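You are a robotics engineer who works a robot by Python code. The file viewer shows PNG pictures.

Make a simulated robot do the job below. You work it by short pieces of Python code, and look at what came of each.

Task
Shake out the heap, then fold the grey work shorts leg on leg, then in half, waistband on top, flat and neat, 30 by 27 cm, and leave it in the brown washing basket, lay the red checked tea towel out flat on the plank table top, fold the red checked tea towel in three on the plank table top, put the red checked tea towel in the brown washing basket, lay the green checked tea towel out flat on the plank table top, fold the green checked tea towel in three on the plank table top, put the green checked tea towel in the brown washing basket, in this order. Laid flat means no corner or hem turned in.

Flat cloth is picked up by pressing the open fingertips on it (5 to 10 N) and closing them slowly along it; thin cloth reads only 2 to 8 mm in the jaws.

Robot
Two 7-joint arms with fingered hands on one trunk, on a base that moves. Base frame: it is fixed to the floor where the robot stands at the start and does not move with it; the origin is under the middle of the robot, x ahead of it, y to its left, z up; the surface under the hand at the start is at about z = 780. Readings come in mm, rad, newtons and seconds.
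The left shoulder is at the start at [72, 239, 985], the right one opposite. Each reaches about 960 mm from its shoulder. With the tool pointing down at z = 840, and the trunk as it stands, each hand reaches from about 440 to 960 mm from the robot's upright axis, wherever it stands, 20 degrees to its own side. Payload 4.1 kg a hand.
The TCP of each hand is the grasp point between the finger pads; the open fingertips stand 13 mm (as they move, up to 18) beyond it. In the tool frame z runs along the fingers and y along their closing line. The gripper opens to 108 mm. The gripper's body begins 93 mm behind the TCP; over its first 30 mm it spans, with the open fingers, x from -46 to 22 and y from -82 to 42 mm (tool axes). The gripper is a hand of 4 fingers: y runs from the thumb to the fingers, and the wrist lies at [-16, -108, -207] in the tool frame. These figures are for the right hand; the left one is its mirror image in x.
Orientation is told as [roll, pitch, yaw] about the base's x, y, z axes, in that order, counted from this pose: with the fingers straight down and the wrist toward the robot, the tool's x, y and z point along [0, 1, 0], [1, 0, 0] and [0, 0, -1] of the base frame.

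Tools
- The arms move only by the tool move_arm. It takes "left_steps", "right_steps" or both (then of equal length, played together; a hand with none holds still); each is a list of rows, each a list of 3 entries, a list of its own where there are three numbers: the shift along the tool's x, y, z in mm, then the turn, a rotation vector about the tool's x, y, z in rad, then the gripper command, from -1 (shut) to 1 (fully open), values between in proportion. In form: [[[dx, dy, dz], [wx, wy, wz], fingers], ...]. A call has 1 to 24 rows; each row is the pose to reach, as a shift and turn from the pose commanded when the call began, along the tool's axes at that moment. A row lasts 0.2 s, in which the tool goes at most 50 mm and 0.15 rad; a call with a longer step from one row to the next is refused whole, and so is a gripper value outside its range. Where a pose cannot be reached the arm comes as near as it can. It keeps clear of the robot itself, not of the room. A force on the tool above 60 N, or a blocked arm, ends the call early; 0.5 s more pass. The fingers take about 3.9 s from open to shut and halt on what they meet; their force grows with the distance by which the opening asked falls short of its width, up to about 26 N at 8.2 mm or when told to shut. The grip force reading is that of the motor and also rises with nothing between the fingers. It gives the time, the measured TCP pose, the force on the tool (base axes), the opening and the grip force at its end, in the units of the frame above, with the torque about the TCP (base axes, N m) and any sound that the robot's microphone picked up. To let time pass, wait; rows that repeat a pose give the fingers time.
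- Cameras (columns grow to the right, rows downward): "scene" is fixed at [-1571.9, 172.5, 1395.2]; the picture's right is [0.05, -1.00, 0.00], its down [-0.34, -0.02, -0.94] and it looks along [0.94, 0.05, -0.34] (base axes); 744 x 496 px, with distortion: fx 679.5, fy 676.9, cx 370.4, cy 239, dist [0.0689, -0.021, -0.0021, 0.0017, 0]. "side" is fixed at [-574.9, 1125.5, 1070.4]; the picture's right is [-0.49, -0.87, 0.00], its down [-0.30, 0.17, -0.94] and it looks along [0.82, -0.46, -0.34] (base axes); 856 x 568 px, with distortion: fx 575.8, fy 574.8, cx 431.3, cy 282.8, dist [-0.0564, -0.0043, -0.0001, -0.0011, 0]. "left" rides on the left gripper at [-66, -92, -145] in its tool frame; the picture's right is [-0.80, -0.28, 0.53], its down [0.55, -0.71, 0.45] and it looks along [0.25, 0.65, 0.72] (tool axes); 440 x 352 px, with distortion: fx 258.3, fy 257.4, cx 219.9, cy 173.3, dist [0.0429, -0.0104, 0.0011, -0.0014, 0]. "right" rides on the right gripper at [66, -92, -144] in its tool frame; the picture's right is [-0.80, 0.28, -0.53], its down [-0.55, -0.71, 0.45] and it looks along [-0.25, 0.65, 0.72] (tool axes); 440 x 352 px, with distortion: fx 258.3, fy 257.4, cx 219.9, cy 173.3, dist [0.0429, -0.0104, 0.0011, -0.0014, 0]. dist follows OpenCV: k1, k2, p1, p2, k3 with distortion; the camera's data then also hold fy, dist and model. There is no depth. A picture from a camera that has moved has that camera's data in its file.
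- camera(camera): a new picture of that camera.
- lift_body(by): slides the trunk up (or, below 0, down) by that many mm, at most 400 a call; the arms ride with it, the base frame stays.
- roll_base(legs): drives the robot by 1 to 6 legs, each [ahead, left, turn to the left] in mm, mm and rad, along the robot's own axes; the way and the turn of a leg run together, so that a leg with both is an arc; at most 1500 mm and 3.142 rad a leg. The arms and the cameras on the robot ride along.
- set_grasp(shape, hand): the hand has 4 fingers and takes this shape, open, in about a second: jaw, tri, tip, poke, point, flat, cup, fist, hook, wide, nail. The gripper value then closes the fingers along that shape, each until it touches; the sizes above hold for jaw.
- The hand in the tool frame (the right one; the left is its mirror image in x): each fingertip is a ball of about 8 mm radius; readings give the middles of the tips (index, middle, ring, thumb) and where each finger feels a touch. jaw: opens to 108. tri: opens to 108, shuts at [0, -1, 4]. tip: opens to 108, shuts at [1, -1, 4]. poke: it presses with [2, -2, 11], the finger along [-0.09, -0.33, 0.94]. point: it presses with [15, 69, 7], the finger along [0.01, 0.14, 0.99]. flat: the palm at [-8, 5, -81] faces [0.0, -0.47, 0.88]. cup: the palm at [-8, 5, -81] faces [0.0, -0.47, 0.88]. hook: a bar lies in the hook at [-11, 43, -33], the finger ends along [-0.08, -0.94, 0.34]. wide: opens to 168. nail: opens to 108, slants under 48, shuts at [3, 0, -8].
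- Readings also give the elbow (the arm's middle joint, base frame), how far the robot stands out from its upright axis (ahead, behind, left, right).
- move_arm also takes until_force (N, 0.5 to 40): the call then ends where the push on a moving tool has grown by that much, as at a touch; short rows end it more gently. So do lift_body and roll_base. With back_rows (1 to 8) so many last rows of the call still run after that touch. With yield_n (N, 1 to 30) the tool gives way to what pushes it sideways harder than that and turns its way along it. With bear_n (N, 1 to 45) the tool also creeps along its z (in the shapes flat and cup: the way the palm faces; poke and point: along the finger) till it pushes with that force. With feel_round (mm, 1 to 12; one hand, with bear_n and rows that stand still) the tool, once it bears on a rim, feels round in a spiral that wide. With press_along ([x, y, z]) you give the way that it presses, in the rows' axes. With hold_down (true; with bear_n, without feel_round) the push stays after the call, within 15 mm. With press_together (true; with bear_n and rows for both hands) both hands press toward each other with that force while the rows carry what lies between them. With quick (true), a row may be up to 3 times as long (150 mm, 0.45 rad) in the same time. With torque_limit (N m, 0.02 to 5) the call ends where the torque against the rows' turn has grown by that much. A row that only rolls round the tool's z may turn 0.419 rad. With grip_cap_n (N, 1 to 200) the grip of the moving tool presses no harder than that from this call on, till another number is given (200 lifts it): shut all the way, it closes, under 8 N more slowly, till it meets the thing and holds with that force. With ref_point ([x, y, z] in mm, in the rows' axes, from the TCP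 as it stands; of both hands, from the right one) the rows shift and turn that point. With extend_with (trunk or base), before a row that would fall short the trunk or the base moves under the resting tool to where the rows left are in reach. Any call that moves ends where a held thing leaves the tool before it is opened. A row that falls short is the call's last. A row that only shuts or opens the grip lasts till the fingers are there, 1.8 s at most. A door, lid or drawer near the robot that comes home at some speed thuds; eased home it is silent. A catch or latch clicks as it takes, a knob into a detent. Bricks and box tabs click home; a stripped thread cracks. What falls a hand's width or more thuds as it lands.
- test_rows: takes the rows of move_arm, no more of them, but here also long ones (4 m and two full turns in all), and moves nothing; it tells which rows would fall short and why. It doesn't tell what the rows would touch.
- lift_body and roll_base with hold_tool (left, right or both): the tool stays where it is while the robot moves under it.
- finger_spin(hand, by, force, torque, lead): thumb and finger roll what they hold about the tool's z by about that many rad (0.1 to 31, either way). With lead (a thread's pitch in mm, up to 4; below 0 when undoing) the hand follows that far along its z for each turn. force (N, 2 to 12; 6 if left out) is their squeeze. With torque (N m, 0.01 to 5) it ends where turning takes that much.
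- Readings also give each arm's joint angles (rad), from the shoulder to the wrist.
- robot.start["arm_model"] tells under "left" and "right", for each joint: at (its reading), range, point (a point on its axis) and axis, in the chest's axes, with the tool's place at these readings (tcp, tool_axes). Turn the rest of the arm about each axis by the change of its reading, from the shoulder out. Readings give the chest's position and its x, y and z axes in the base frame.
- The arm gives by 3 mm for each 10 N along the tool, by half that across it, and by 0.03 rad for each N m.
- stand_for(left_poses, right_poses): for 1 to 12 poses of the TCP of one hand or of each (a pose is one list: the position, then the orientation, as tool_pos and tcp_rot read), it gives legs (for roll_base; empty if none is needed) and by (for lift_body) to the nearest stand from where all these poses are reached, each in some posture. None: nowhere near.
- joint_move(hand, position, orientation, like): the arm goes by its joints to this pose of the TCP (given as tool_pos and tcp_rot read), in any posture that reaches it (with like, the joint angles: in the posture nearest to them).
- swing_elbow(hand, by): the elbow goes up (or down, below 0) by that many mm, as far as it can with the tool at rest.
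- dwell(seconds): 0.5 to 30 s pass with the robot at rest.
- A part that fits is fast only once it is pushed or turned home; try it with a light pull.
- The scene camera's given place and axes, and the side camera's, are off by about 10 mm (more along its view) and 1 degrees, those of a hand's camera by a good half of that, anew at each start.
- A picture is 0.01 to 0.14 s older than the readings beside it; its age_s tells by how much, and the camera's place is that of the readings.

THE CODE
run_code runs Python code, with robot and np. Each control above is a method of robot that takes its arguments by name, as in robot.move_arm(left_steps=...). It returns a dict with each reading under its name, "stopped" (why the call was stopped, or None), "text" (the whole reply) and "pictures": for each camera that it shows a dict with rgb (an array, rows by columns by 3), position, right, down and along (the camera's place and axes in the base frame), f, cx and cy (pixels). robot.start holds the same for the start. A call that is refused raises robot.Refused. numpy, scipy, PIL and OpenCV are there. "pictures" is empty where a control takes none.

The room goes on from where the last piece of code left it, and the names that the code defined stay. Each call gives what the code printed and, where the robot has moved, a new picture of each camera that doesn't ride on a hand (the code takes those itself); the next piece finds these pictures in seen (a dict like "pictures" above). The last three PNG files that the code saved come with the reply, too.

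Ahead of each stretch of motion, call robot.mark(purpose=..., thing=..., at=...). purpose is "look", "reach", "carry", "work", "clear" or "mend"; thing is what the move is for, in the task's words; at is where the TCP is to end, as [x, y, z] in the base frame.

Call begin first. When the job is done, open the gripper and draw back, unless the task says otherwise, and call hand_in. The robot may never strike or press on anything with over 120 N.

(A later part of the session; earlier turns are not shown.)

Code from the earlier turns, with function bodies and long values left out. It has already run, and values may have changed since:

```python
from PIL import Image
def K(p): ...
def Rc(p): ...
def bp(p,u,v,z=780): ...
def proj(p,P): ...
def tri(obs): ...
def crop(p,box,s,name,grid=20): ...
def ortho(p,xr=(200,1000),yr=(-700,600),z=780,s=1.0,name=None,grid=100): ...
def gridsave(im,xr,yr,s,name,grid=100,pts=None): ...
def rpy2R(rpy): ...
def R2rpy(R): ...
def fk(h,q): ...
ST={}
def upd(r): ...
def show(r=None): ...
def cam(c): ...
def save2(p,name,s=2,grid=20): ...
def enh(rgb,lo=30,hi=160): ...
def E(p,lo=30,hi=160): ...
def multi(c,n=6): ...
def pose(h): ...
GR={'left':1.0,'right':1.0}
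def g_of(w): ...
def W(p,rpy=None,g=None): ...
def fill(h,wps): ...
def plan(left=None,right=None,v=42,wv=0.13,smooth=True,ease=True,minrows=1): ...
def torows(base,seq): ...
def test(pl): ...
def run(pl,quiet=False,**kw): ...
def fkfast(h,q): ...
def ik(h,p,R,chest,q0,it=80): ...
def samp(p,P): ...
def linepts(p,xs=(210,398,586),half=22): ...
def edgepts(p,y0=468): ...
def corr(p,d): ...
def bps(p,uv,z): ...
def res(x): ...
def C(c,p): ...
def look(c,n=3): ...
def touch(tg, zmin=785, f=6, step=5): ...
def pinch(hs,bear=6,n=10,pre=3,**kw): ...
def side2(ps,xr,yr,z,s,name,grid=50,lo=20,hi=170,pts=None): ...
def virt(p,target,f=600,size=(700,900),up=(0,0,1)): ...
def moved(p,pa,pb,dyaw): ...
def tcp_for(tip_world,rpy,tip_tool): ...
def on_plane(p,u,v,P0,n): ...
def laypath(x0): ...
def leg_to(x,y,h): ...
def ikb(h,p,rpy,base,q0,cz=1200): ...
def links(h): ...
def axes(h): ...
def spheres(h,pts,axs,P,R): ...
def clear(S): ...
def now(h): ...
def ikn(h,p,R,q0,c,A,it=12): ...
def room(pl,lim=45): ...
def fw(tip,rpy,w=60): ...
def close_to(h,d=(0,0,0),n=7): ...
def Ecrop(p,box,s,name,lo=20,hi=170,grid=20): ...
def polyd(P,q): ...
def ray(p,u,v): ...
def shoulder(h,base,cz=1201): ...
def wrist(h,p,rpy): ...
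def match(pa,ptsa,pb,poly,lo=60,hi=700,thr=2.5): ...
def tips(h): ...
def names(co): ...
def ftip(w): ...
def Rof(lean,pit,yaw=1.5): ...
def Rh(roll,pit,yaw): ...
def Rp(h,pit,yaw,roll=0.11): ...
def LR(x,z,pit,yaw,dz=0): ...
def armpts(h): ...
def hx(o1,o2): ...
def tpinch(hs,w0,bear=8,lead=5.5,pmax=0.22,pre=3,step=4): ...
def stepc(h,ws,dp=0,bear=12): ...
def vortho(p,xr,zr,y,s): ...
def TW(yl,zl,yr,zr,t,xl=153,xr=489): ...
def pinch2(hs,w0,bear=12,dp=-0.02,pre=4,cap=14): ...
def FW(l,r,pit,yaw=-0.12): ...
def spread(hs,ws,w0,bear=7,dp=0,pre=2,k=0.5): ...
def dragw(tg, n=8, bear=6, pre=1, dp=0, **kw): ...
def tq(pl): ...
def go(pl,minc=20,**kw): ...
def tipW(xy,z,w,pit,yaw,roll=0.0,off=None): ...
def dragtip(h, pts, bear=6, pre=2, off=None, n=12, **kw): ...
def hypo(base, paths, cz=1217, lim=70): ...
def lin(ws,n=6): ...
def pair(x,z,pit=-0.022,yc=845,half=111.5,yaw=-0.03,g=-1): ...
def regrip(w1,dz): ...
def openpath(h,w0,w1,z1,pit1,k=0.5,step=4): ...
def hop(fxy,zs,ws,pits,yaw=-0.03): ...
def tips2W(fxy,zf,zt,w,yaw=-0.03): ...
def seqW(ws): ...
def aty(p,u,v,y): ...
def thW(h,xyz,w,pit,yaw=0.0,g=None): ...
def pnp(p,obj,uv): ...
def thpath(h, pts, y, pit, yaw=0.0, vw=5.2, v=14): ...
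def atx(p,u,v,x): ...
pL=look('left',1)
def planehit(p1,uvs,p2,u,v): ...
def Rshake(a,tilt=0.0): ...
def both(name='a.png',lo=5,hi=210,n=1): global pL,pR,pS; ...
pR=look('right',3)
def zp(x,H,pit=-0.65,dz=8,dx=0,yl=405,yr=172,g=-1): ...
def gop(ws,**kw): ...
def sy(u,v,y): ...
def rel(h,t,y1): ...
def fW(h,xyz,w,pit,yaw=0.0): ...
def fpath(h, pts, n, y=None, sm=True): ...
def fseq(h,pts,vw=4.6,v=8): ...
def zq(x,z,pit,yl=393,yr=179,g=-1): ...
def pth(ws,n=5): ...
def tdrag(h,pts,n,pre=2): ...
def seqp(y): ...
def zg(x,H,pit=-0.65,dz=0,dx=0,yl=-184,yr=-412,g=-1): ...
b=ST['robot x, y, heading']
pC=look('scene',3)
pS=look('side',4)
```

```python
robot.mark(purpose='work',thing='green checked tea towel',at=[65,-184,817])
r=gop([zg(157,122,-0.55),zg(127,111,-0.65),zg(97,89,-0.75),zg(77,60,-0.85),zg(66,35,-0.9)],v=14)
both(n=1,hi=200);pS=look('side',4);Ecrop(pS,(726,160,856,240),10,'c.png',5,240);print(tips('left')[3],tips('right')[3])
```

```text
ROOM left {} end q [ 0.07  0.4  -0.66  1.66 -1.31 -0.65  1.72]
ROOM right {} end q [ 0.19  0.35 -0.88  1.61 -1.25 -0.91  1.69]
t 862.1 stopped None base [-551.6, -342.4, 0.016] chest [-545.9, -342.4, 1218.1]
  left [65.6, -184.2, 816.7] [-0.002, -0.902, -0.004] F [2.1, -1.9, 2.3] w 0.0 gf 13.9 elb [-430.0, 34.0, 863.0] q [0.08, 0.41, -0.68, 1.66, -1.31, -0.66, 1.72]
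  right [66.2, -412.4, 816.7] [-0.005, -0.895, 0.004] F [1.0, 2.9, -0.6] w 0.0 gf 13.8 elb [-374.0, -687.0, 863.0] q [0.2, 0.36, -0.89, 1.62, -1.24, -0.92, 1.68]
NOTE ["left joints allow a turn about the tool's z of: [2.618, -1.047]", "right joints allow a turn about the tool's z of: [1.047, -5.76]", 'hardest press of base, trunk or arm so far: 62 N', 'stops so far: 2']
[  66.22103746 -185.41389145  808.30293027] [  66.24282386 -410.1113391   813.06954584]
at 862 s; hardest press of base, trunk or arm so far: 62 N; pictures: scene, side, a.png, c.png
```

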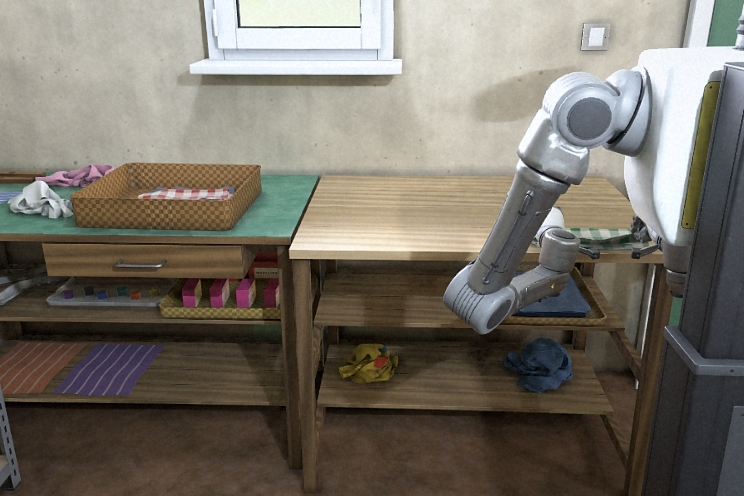

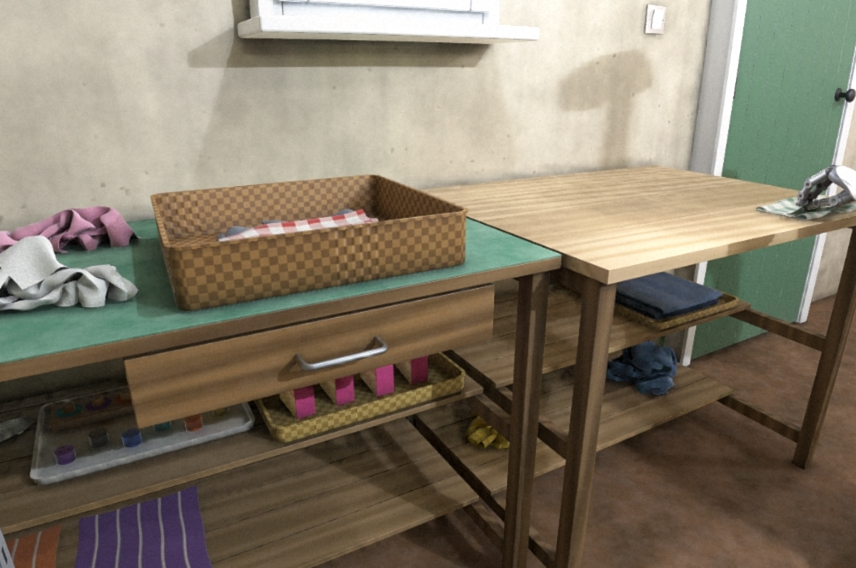

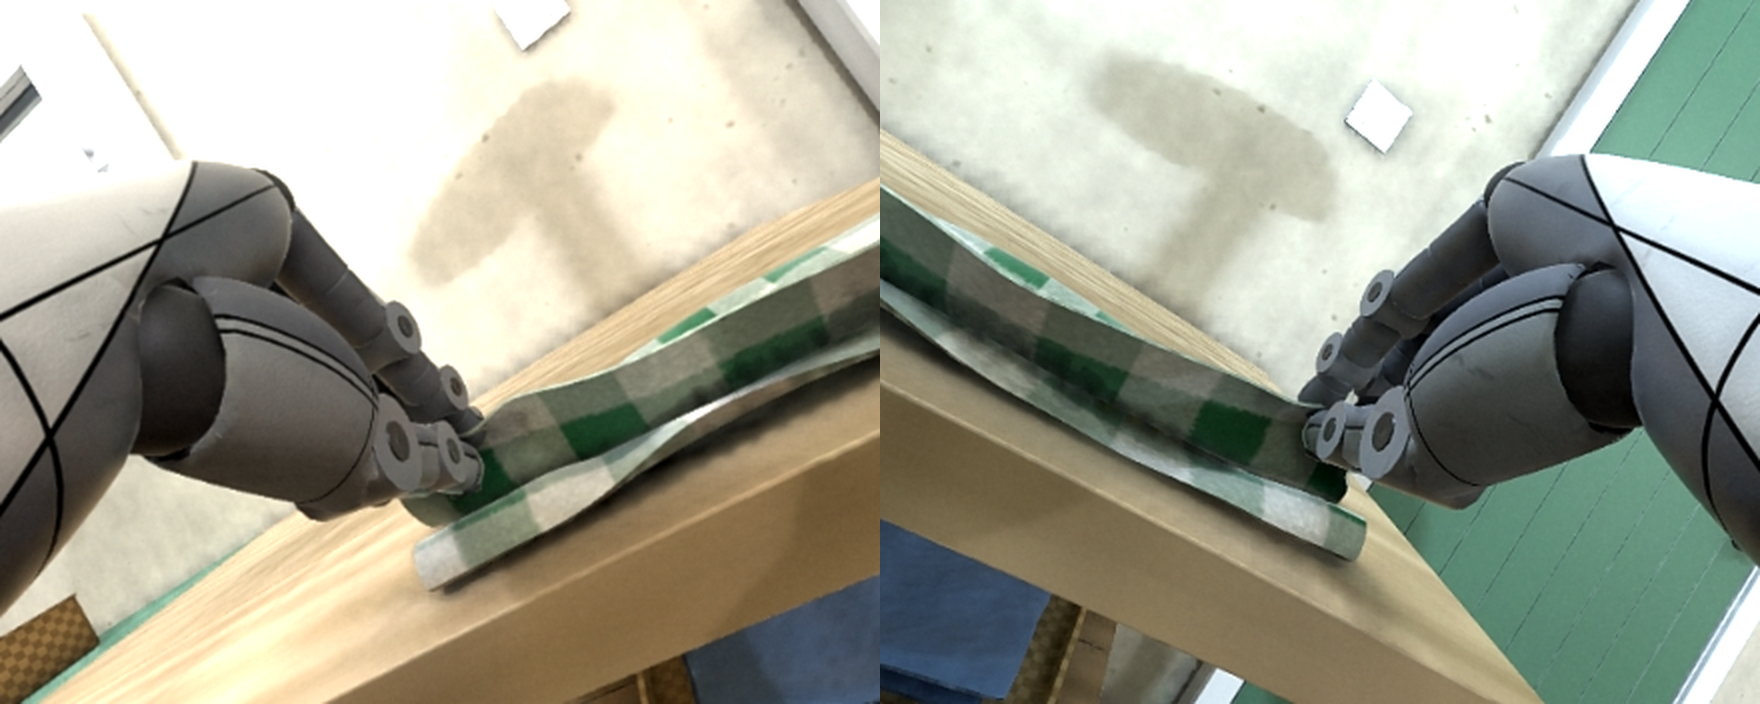

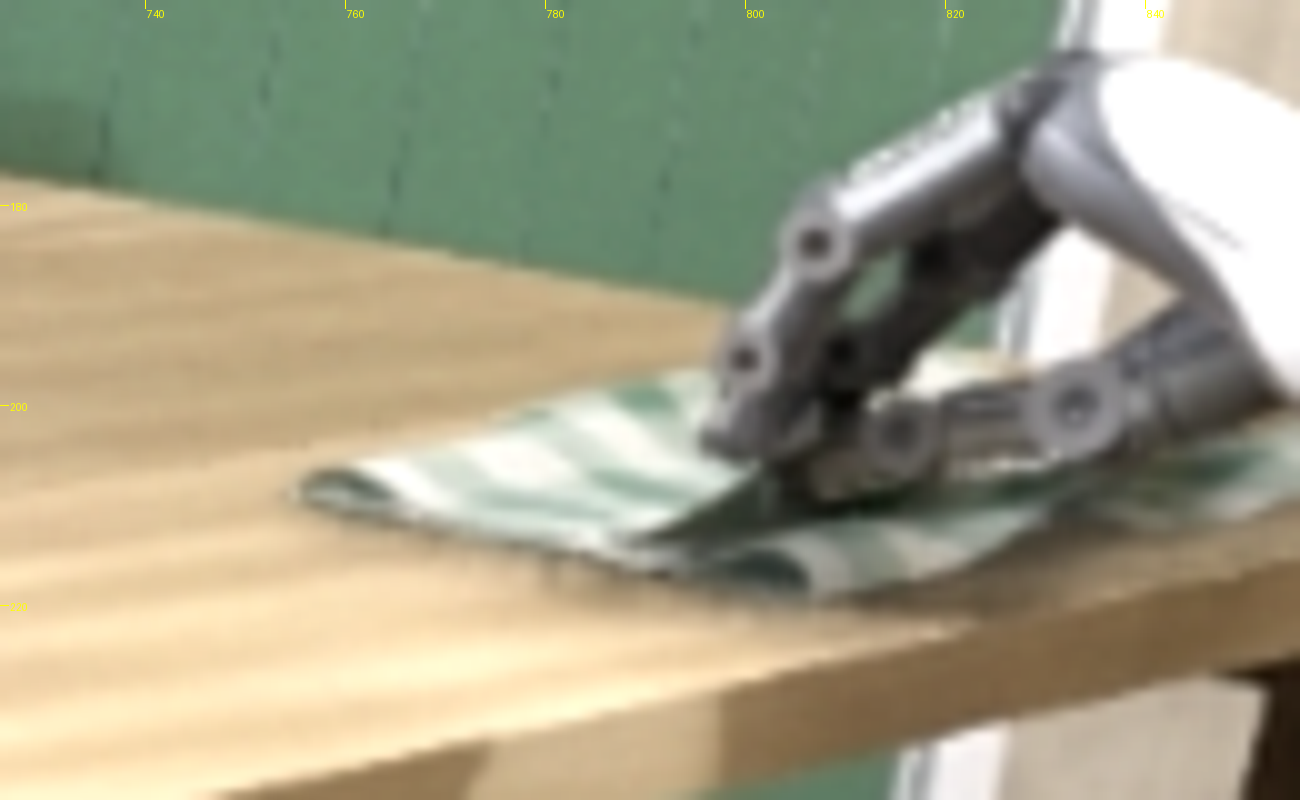

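```python
robot.mark(purpose='clear',thing='green checked tea towel',at=[40,-188,905])
r=run({h:[(pose(h)[0],pose(h)[1],g_of(12))] for h in ('left','right')},quiet=True);print(ST['left_grip_width'],ST['right_grip_width'])
def rel(h,y1):
    t=tips(h)[3];return thpath(h,[(t[0]-26,811,28,t[1],-0.9),(12,813,44,t[1],-0.88),(-10,828,64,y1,-0.76),(-6,872,92,y1,-0.56)],t[1],-0.9,v=18)
sl_=rel('left',-182);sr_=rel('right',-414)
n=max(len(sl_),len(sr_));sl_+= [sl_[-1]]*(n-len(sl_));sr_+=[sr_[-1]]*(n-len(sr_))
r=go({'left':sl_,'right':sr_},quiet=True)
upd(robot.dwell(seconds=2));show()
both(n=3,hi=230)
xr=(0,220);yr=(-470,-130);ims=[]
for p in (pL,pR):
    gridsave(ortho(E(p,5,240),xr,yr,z=790,s=2.5),xr,yr,2.5,'/tmp/t.png',20,None);ims.append(np.array(Image.open('/tmp/t.png')))
Image.fromarray(np.hstack(ims)).save('b.png');import os;os.remove('/tmp/t.png')
pS=look('side',4);Ecrop(pS,(726,170,856,240),10,'c.png',5,240)
```

```text
NOTE ["left joints allow a turn about the tool's z of: [2.618, -1.047]", "right joints allow a turn about the tool's z of: [1.047, -5.76]", 'hardest press of base, trunk or arm so far: 62 N', 'stops so far: 2']
13.4 11.8
ROOM left {} end q [ 0.22  0.47 -0.74  2.14 -0.45 -1.19  0.99]
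ROOM right {} end q [ 0.28  0.29 -0.83  2.05 -0.59 -1.31  0.99]
NOTE ["left joints allow a turn about the tool's z of: [5.76, -0.698]", "right joints allow a turn about the tool's z of: [0.698, -5.934]", 'hardest press of base, trunk or arm so far: 62 N', 'stops so far: 2']
t 869.1 stopped None base [-551.6, -342.4, 0.016] chest [-545.7, -342.3, 1218.6]
  left [38.5, -187.4, 903.8] [0.0, -0.562, 0.007] F [2.0, -1.3, 0.8] w 90.7 gf 0.1 elb [-377.0, 45.0, 879.0] q [0.22, 0.45, -0.74, 2.15, -0.47, -1.2, 0.98]
  right [38.0, -408.1, 903.3] [0.003, -0.562, 0.0] F [1.2, -0.4, -2.7] w 91.9 gf 0.1 elb [-345.0, -661.0, 865.0] q [0.27, 0.29, -0.83, 2.06, -0.6, -1.3, 1.0]
at 869 s; hardest press of base, trunk or arm so far: 62 N; pictures: scene, side, a.png, b.png, c.png
```

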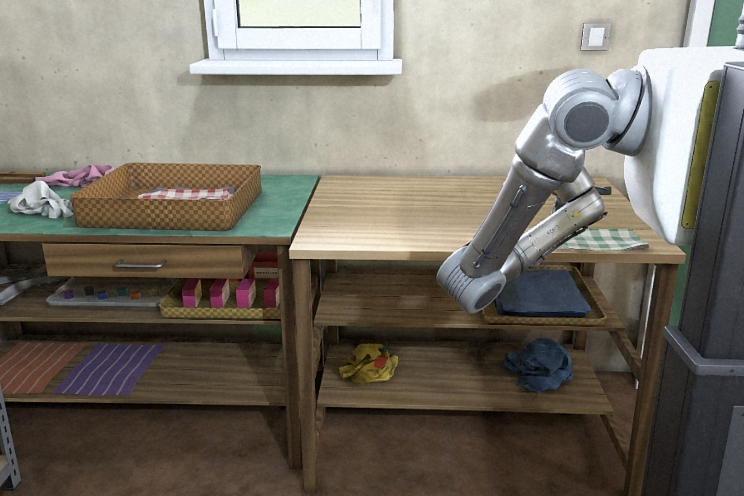

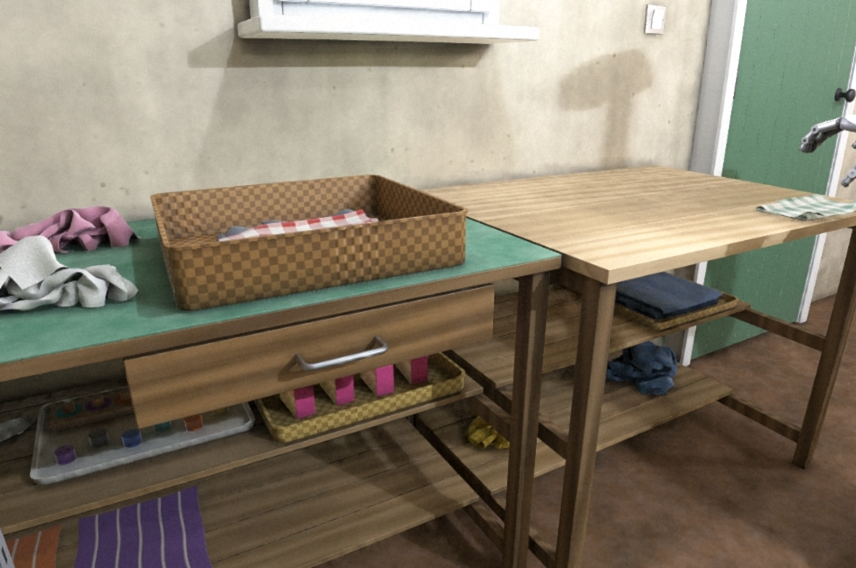

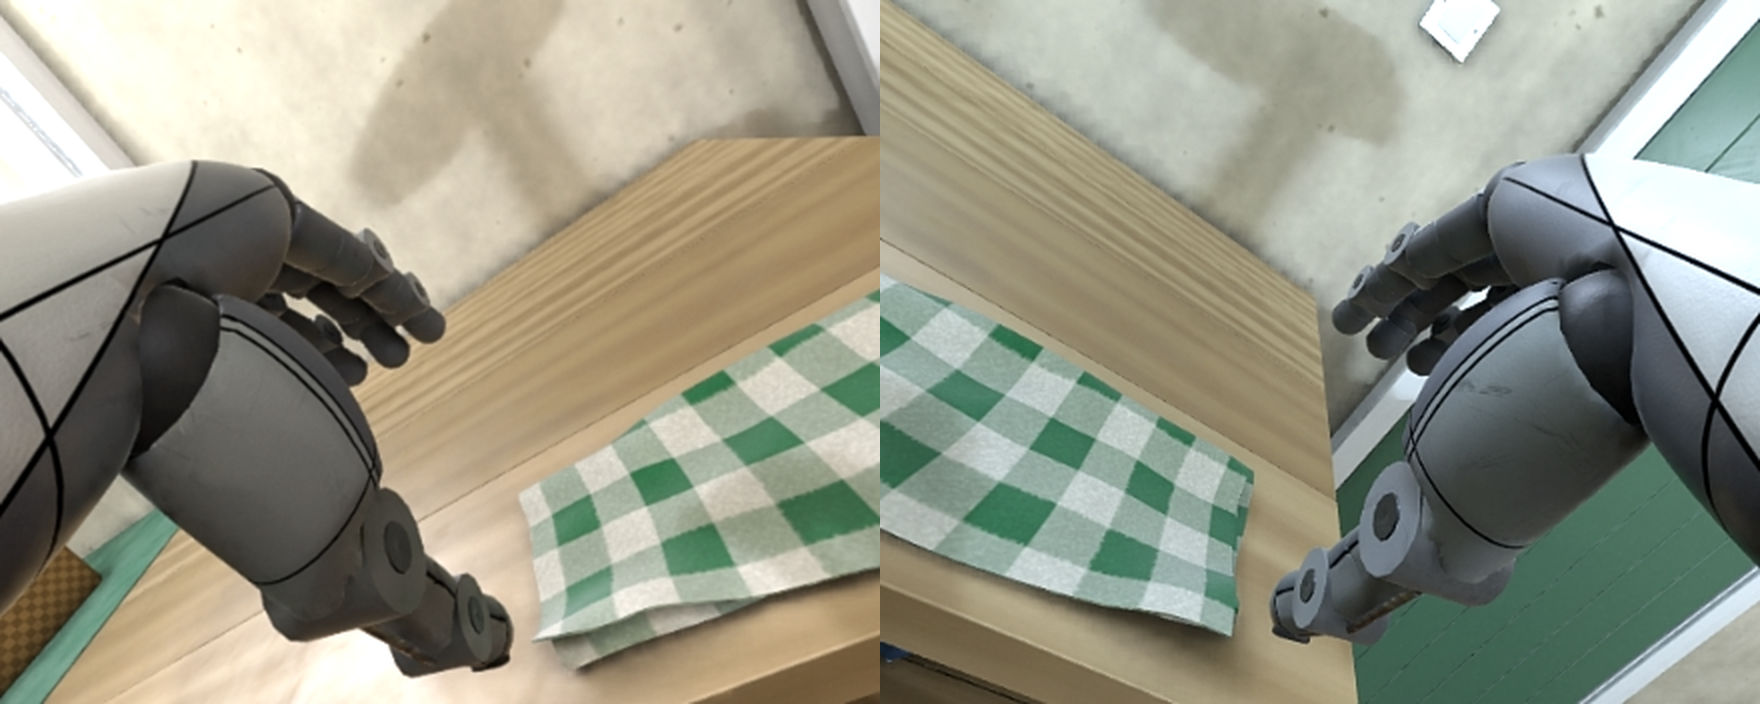

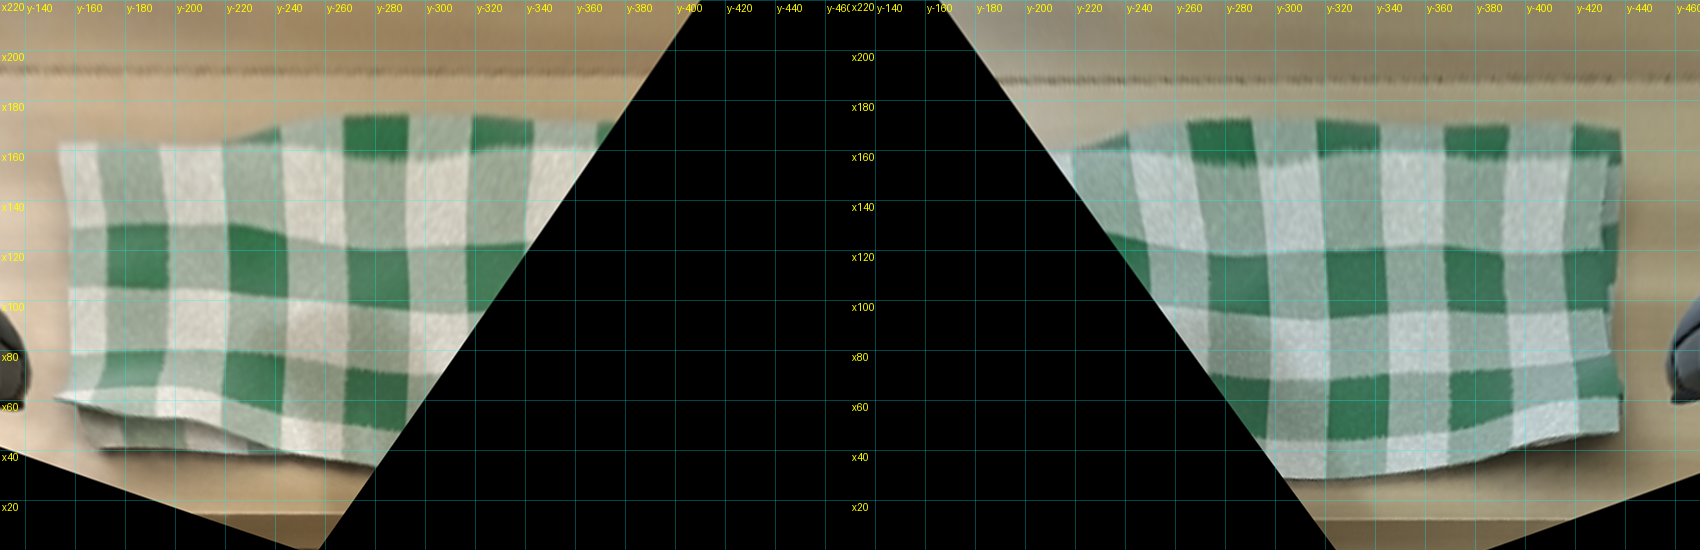

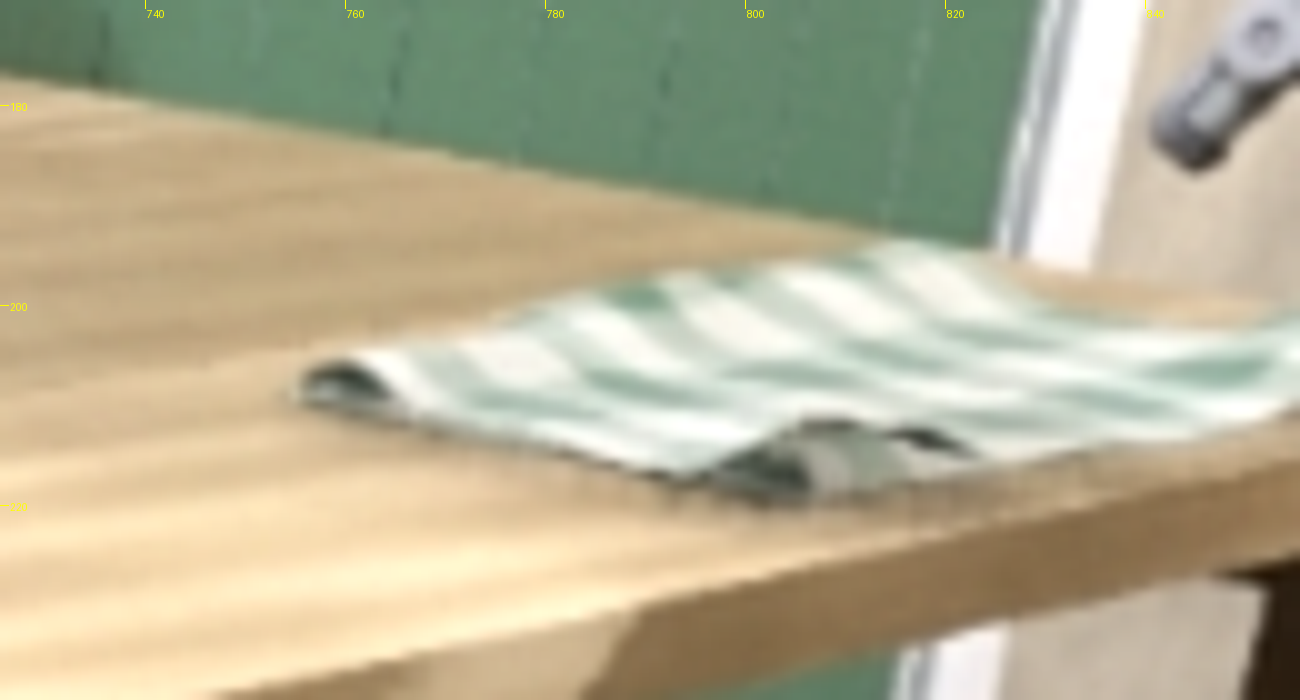

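```python
robot.mark(purpose='reach',thing='green checked tea towel',at=[12,-190,800])
pl=plan(left=[fW('left',[84,-190,860],92,-0.6),fW('left',[86,-190,804],92,-0.62)],right=[fW('right',[84,-406,860],92,-0.6),fW('right',[87,-406,804],92,-0.62)],v=24)
r=go(pl,quiet=True)
if r and not r['stopped']:
    r=touch({'left':None,'right':None},zmin=pose('left')[0][2]-15,f=5,step=4)
    print(tips('left'),tips('right'))
    pl={h:fpath(h,[(31,None,92,-0.88)],9) for h in ('left','right')}
    for h in pl:
        p,R=pose(h);pl[h]=[(p,R,GR[h])]*2+pl[h]
    dn=(pose('left')[1].T@np.array([0,0,-1.])).round(3).tolist()
    r=go(pl,bear_n=5,press_along=dn)
    print(tips('left'),tips('right'))
both(n=1,hi=200);pS=look('side',4);Ecrop(pS,(726,170,856,250),10,'c.png',5,240)
```

```text
ROOM left {} end q [ 0.06  0.39 -0.72  1.77 -0.83 -0.78  1.28]
ROOM right {} end q [ 0.15  0.3  -0.87  1.7  -0.9  -0.96  1.36]
NOTE ["left joints allow a turn about the tool's z of: [6.109, -0.698]", "right joints allow a turn about the tool's z of: [0.873, -2.618]", 'hardest press of base, trunk or arm so far: 62 N', 'stops so far: 2']
t 872.6 stopped None base [-551.6, -342.4, 0.016] chest [-547.1, -342.3, 1218.3]
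  left [39.3, -190.3, 761.9] [0.002, -0.623, 0.0] F [1.4, -0.6, 3.0] w 91.7 gf 0.0 elb [-441.0, 20.0, 857.0] q [0.05, 0.38, -0.72, 1.73, -0.88, -0.75, 1.33]
  right [40.9, -406.7, 761.7] [-0.002, -0.627, -0.002] F [0.5, 2.6, 1.8] w 92.2 gf 0.0 elb [-393.0, -669.0, 853.0] q [0.15, 0.31, -0.88, 1.66, -0.94, -0.95, 1.42]
NOTE ["left joints allow a turn about the tool's z of: [6.109, -0.698]", "right joints allow a turn about the tool's z of: [0.873, -2.618]", 'hardest press of base, trunk or arm so far: 62 N', 'stops so far: 2']
[[  85.76860993 -199.49078161  789.59851665]
 [  86.37114554 -180.69201921  790.81649983]
 [  83.86597089 -162.299456    793.61787784]
 [  -2.24261833 -184.794011    728.37336958]] [[ 8.68286717e+01 -3.97599257e+02  7.90371652e+02]
 [ 8.82917419e+01 -4.16203784e+02  7.90516677e+02]
 [ 8.51423684e+01 -4.34988885e+02  7.93618519e+02]
 [-6.32869379e-01 -4.12823934e+02  7.27310348e+02]]
ROOM left {'table': (36, 'palm', 0)} end q [-0.07  0.4  -0.69  1.6  -1.59 -0.67  1.96]
ROOM right {'table': (35, 'palm', 0)} end q [ 0.07  0.35 -0.95  1.55 -1.44 -0.95  1.86]
t 875.3 stopped None base [-551.6, -342.4, 0.016] chest [-547.4, -342.4, 1218.3]
  left [-5.0, -191.0, 750.8] [0.003, -0.88, -0.009] F [4.7, -2.3, 6.2] w 90.6 gf 0.1 elb [-490.0, 30.0, 858.0] q [-0.07, 0.4, -0.7, 1.61, -1.58, -0.67, 1.96]
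  right [-5.2, -407.5, 750.3] [-0.005, -0.887, 0.002] F [3.1, 1.3, 4.6] w 92.6 gf 0.0 elb [-429.0, -687.0, 852.0] q [0.06, 0.35, -0.94, 1.55, -1.46, -0.95, 1.87]
NOTE ["left joints allow a turn about the tool's z of: [5.411, -1.047]", "right joints allow a turn about the tool's z of: [1.047, -5.585]", 'hardest press of base, trunk or arm so far: 62 N', 'stops so far: 2']
[[  32.8248923  -200.5269639   789.39435815]
 [  32.28903468 -180.9235355   789.7236786 ]
 [  30.26923156 -163.31552359  792.82179281]
 [ -36.60980457 -185.20630572  707.8186859 ]] [[  31.79933347 -398.24459779  789.79325072]
 [  31.78009878 -416.14494831  789.7091    ]
 [  29.39509248 -435.63151362  792.58755748]
 [ -36.48607074 -413.78000709  706.40383515]]
at 875 s; hardest press of base, trunk or arm so far: 62 N; pictures: scene, side, a.png, c.png
```

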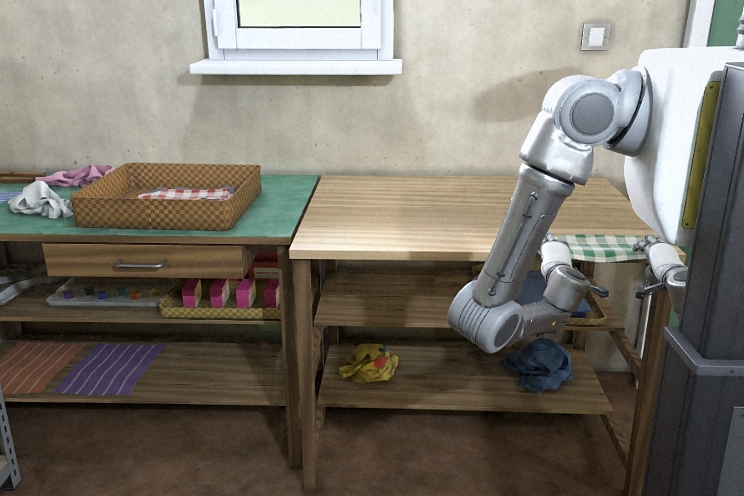

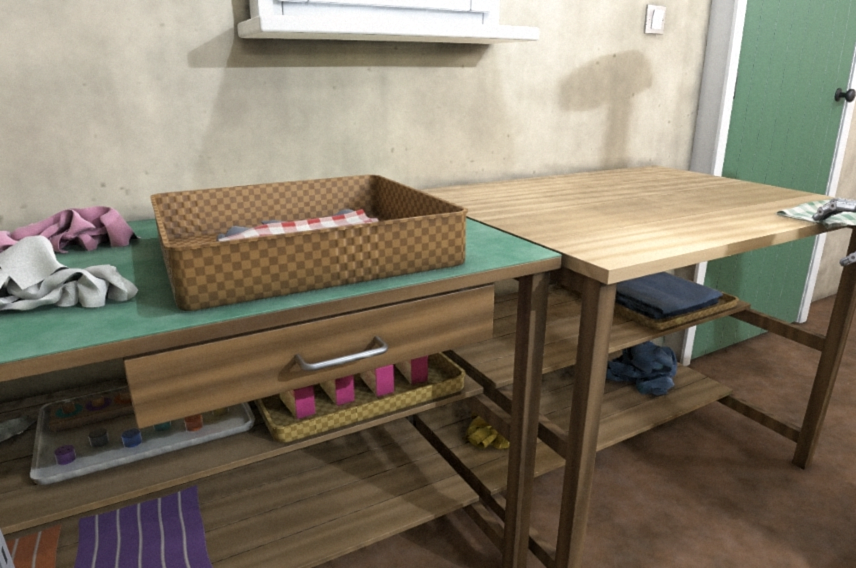

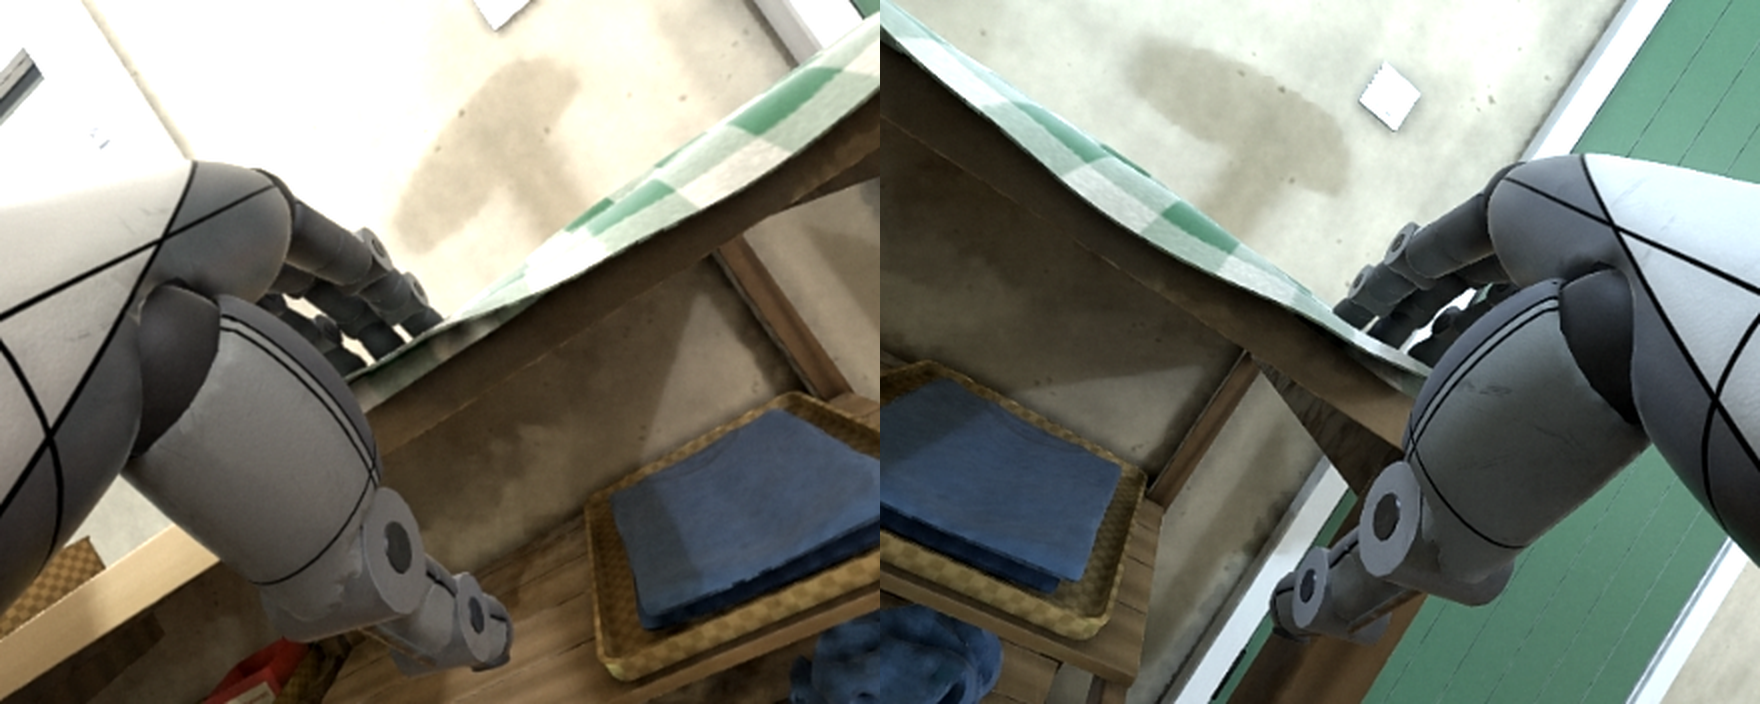

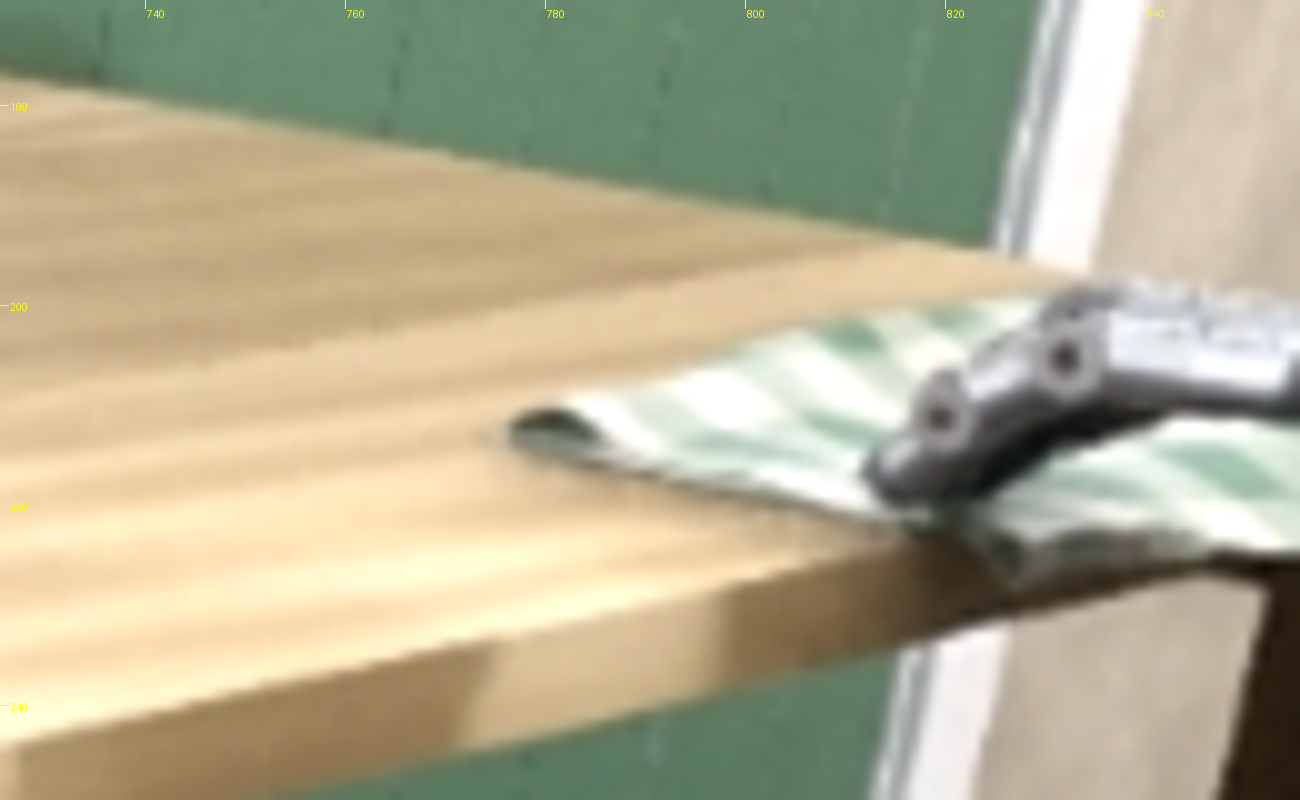

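```python
pl={h:fseq(h,[(28,0,70,-1.02),(28,0,44,-1.15),(27,1,32,-1.15),(22,12,18,-1.15),(21,22,10,-1.15)]) for h in ('left','right')}
r=go(pl)
print(tips('left'),tips('right'))
both(n=1,hi=200);pS=look('side',3);Ecrop(pS,(726,170,856,250),10,'c.png',5,240)
```

```text
ROOM left {} end q [ 0.02  0.45 -0.74  1.55 -1.85 -0.85  2.24]
ROOM right {} end q [ 0.14  0.37 -0.97  1.49 -1.69 -1.06  2.07]
t 879.5 stopped None base [-551.6, -342.4, 0.016] chest [-546.5, -342.4, 1218.2]
  left [11.9, -189.9, 799.7] [0.002, -1.145, 0.003] F [1.5, -2.8, -0.9] w 14.6 gf 14.0 elb [-457.0, 47.0, 865.0] q [0.01, 0.45, -0.75, 1.56, -1.84, -0.86, 2.22]
  right [11.6, -406.5, 798.8] [-0.002, -1.138, 0.005] F [0.5, 3.0, -2.0] w 12.2 gf 9.3 elb [-401.0, -695.0, 859.0] q [0.13, 0.38, -0.96, 1.5, -1.68, -1.05, 2.06]
NOTE ["left joints allow a turn about the tool's z of: [5.236, -1.047]", "right joints allow a turn about the tool's z of: [1.396, -4.363]", 'hardest press of base, trunk or arm so far: 62 N', 'stops so far: 2']
[[  20.34633037 -197.6672804   809.27595208]
 [  20.79794915 -179.96588129  810.47449704]
 [  16.68724223 -161.58536748  810.33738206]
 [   9.0737747  -190.70508069  789.34363502]] [[  18.82780469 -398.5697778   807.33934512]
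 [  20.34780129 -415.26475313  807.66707816]
 [  17.03376255 -433.67371657  809.68133044]
 [   9.50598645 -405.81426285  789.74158558]]
at 880 s; hardest press of base, trunk or arm so far: 62 N; pictures: scene, side, a.png, c.png
```

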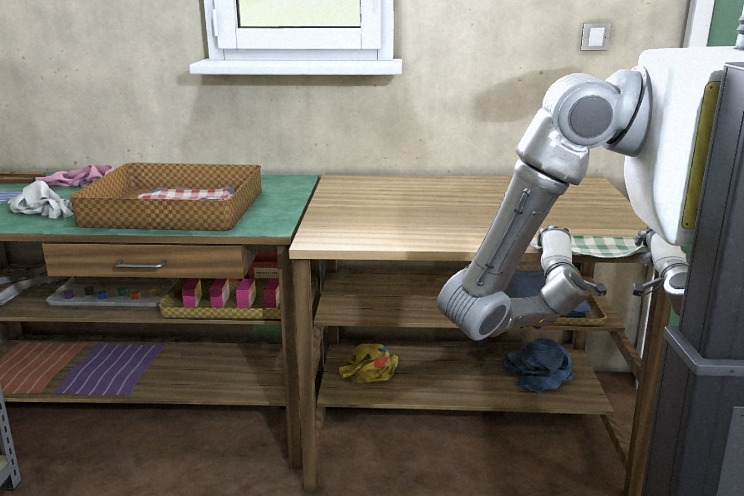

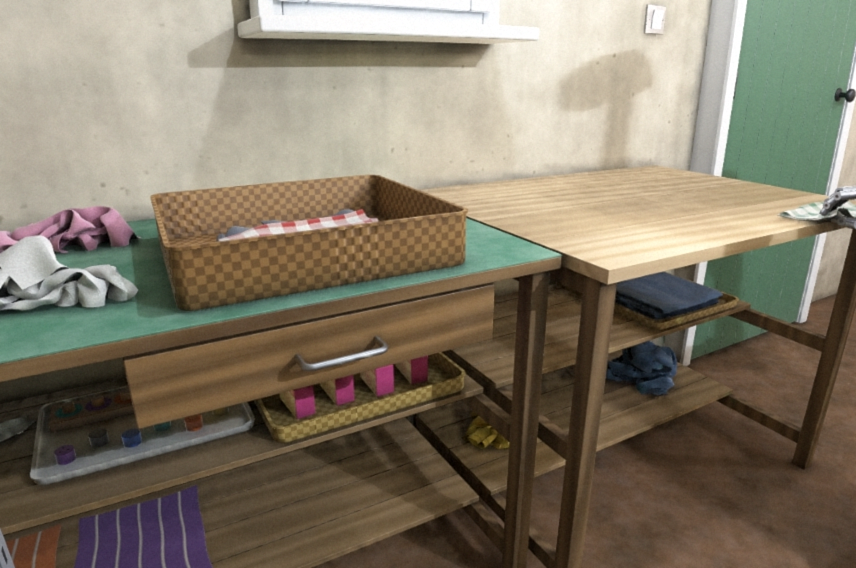

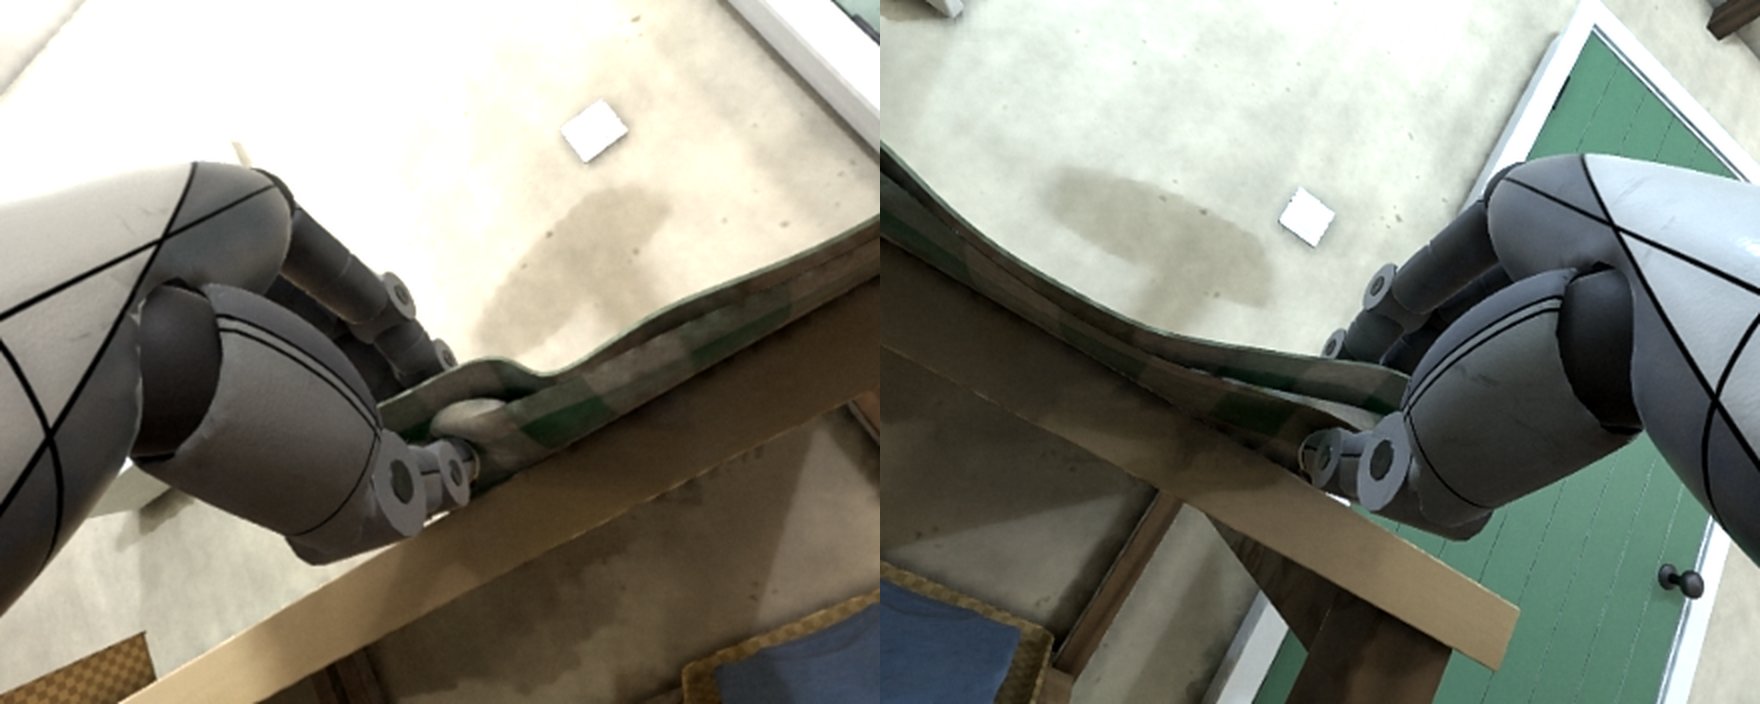

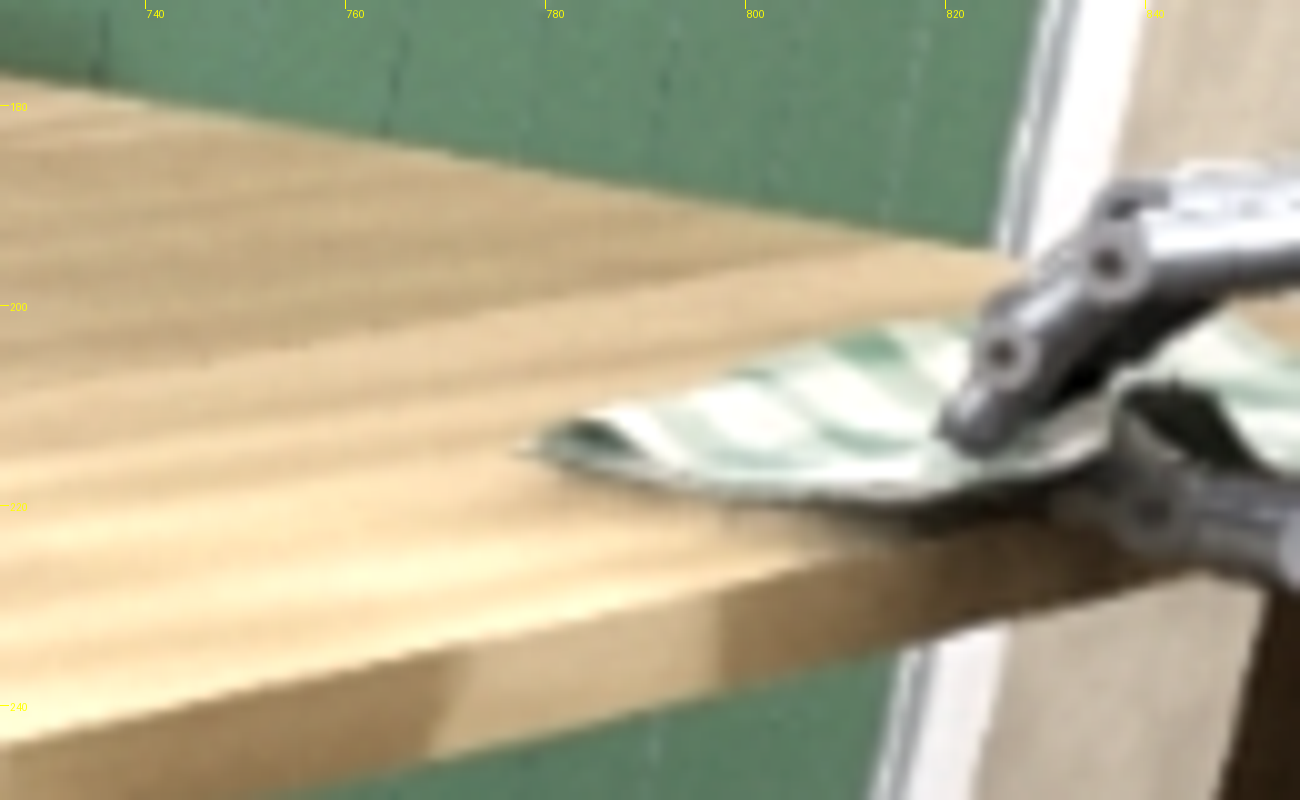

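```python
robot.mark(purpose='carry',thing='green checked tea towel',at=[78,-190,1010])
r=run({h:[(pose(h)[0],pose(h)[1],-1.0)]*2 for h in ('left','right')},quiet=True,grip_cap_n=14)
print(ST['left_grip_width'],ST['right_grip_width'],ST['left_grip_force'],ST['right_grip_force'])
ws=[zq(x,z,p_,-190,-406) for x,z,p_ in [(20,822,-1.02),(38,860,-0.85),(60,915,-0.65),(72,965,-0.52),(78,1010,-0.45)]]
r=gop(ws,v=18,wv=0.08)
both(n=1,hi=200);pS=look('side',3);Ecrop(pS,(726,90,856,200),8,'c.png',5,240)
```

```text
NOTE ["left joints allow a turn about the tool's z of: [5.236, -1.047]", "right joints allow a turn about the tool's z of: [1.396, -4.363]", 'hardest press of base, trunk or arm so far: 62 N', 'stops so far: 2']
4.5 0.0 14.0 14.4
ROOM left {} end q [ 0.49  0.37 -0.56  2.21 -0.13 -1.56  0.75]
ROOM right {} end q [ 0.53  0.16 -0.62  2.11 -0.32 -1.62  0.72]
t 885.8 stopped None base [-551.6, -342.4, 0.016] chest [-544.7, -342.3, 1217.5]
  left [78.0, -189.5, 1011.0] [-0.005, -0.445, 0.002] F [1.2, -3.1, 0.9] w 4.4 gf 14.2 elb [-267.0, 12.0, 917.0] q [0.5, 0.39, -0.57, 2.23, -0.12, -1.58, 0.77]
  right [78.7, -406.7, 1009.9] [0.0, -0.454, 0.005] F [1.1, 0.7, -0.2] w 0.0 gf 14.2 elb [-242.0, -620.0, 909.0] q [0.55, 0.22, -0.66, 2.14, -0.29, -1.64, 0.79]
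NOTE ["left joints allow a turn about the tool's z of: [5.411, -0.524]", "right joints allow a turn about the tool's z of: [0.524, -5.585]", 'hardest press of base, trunk or arm so far: 62 N', 'stops so far: 2']
at 887 s; hardest press of base, trunk or arm so far: 62 N; pictures: scene, side, a.png, c.png
```

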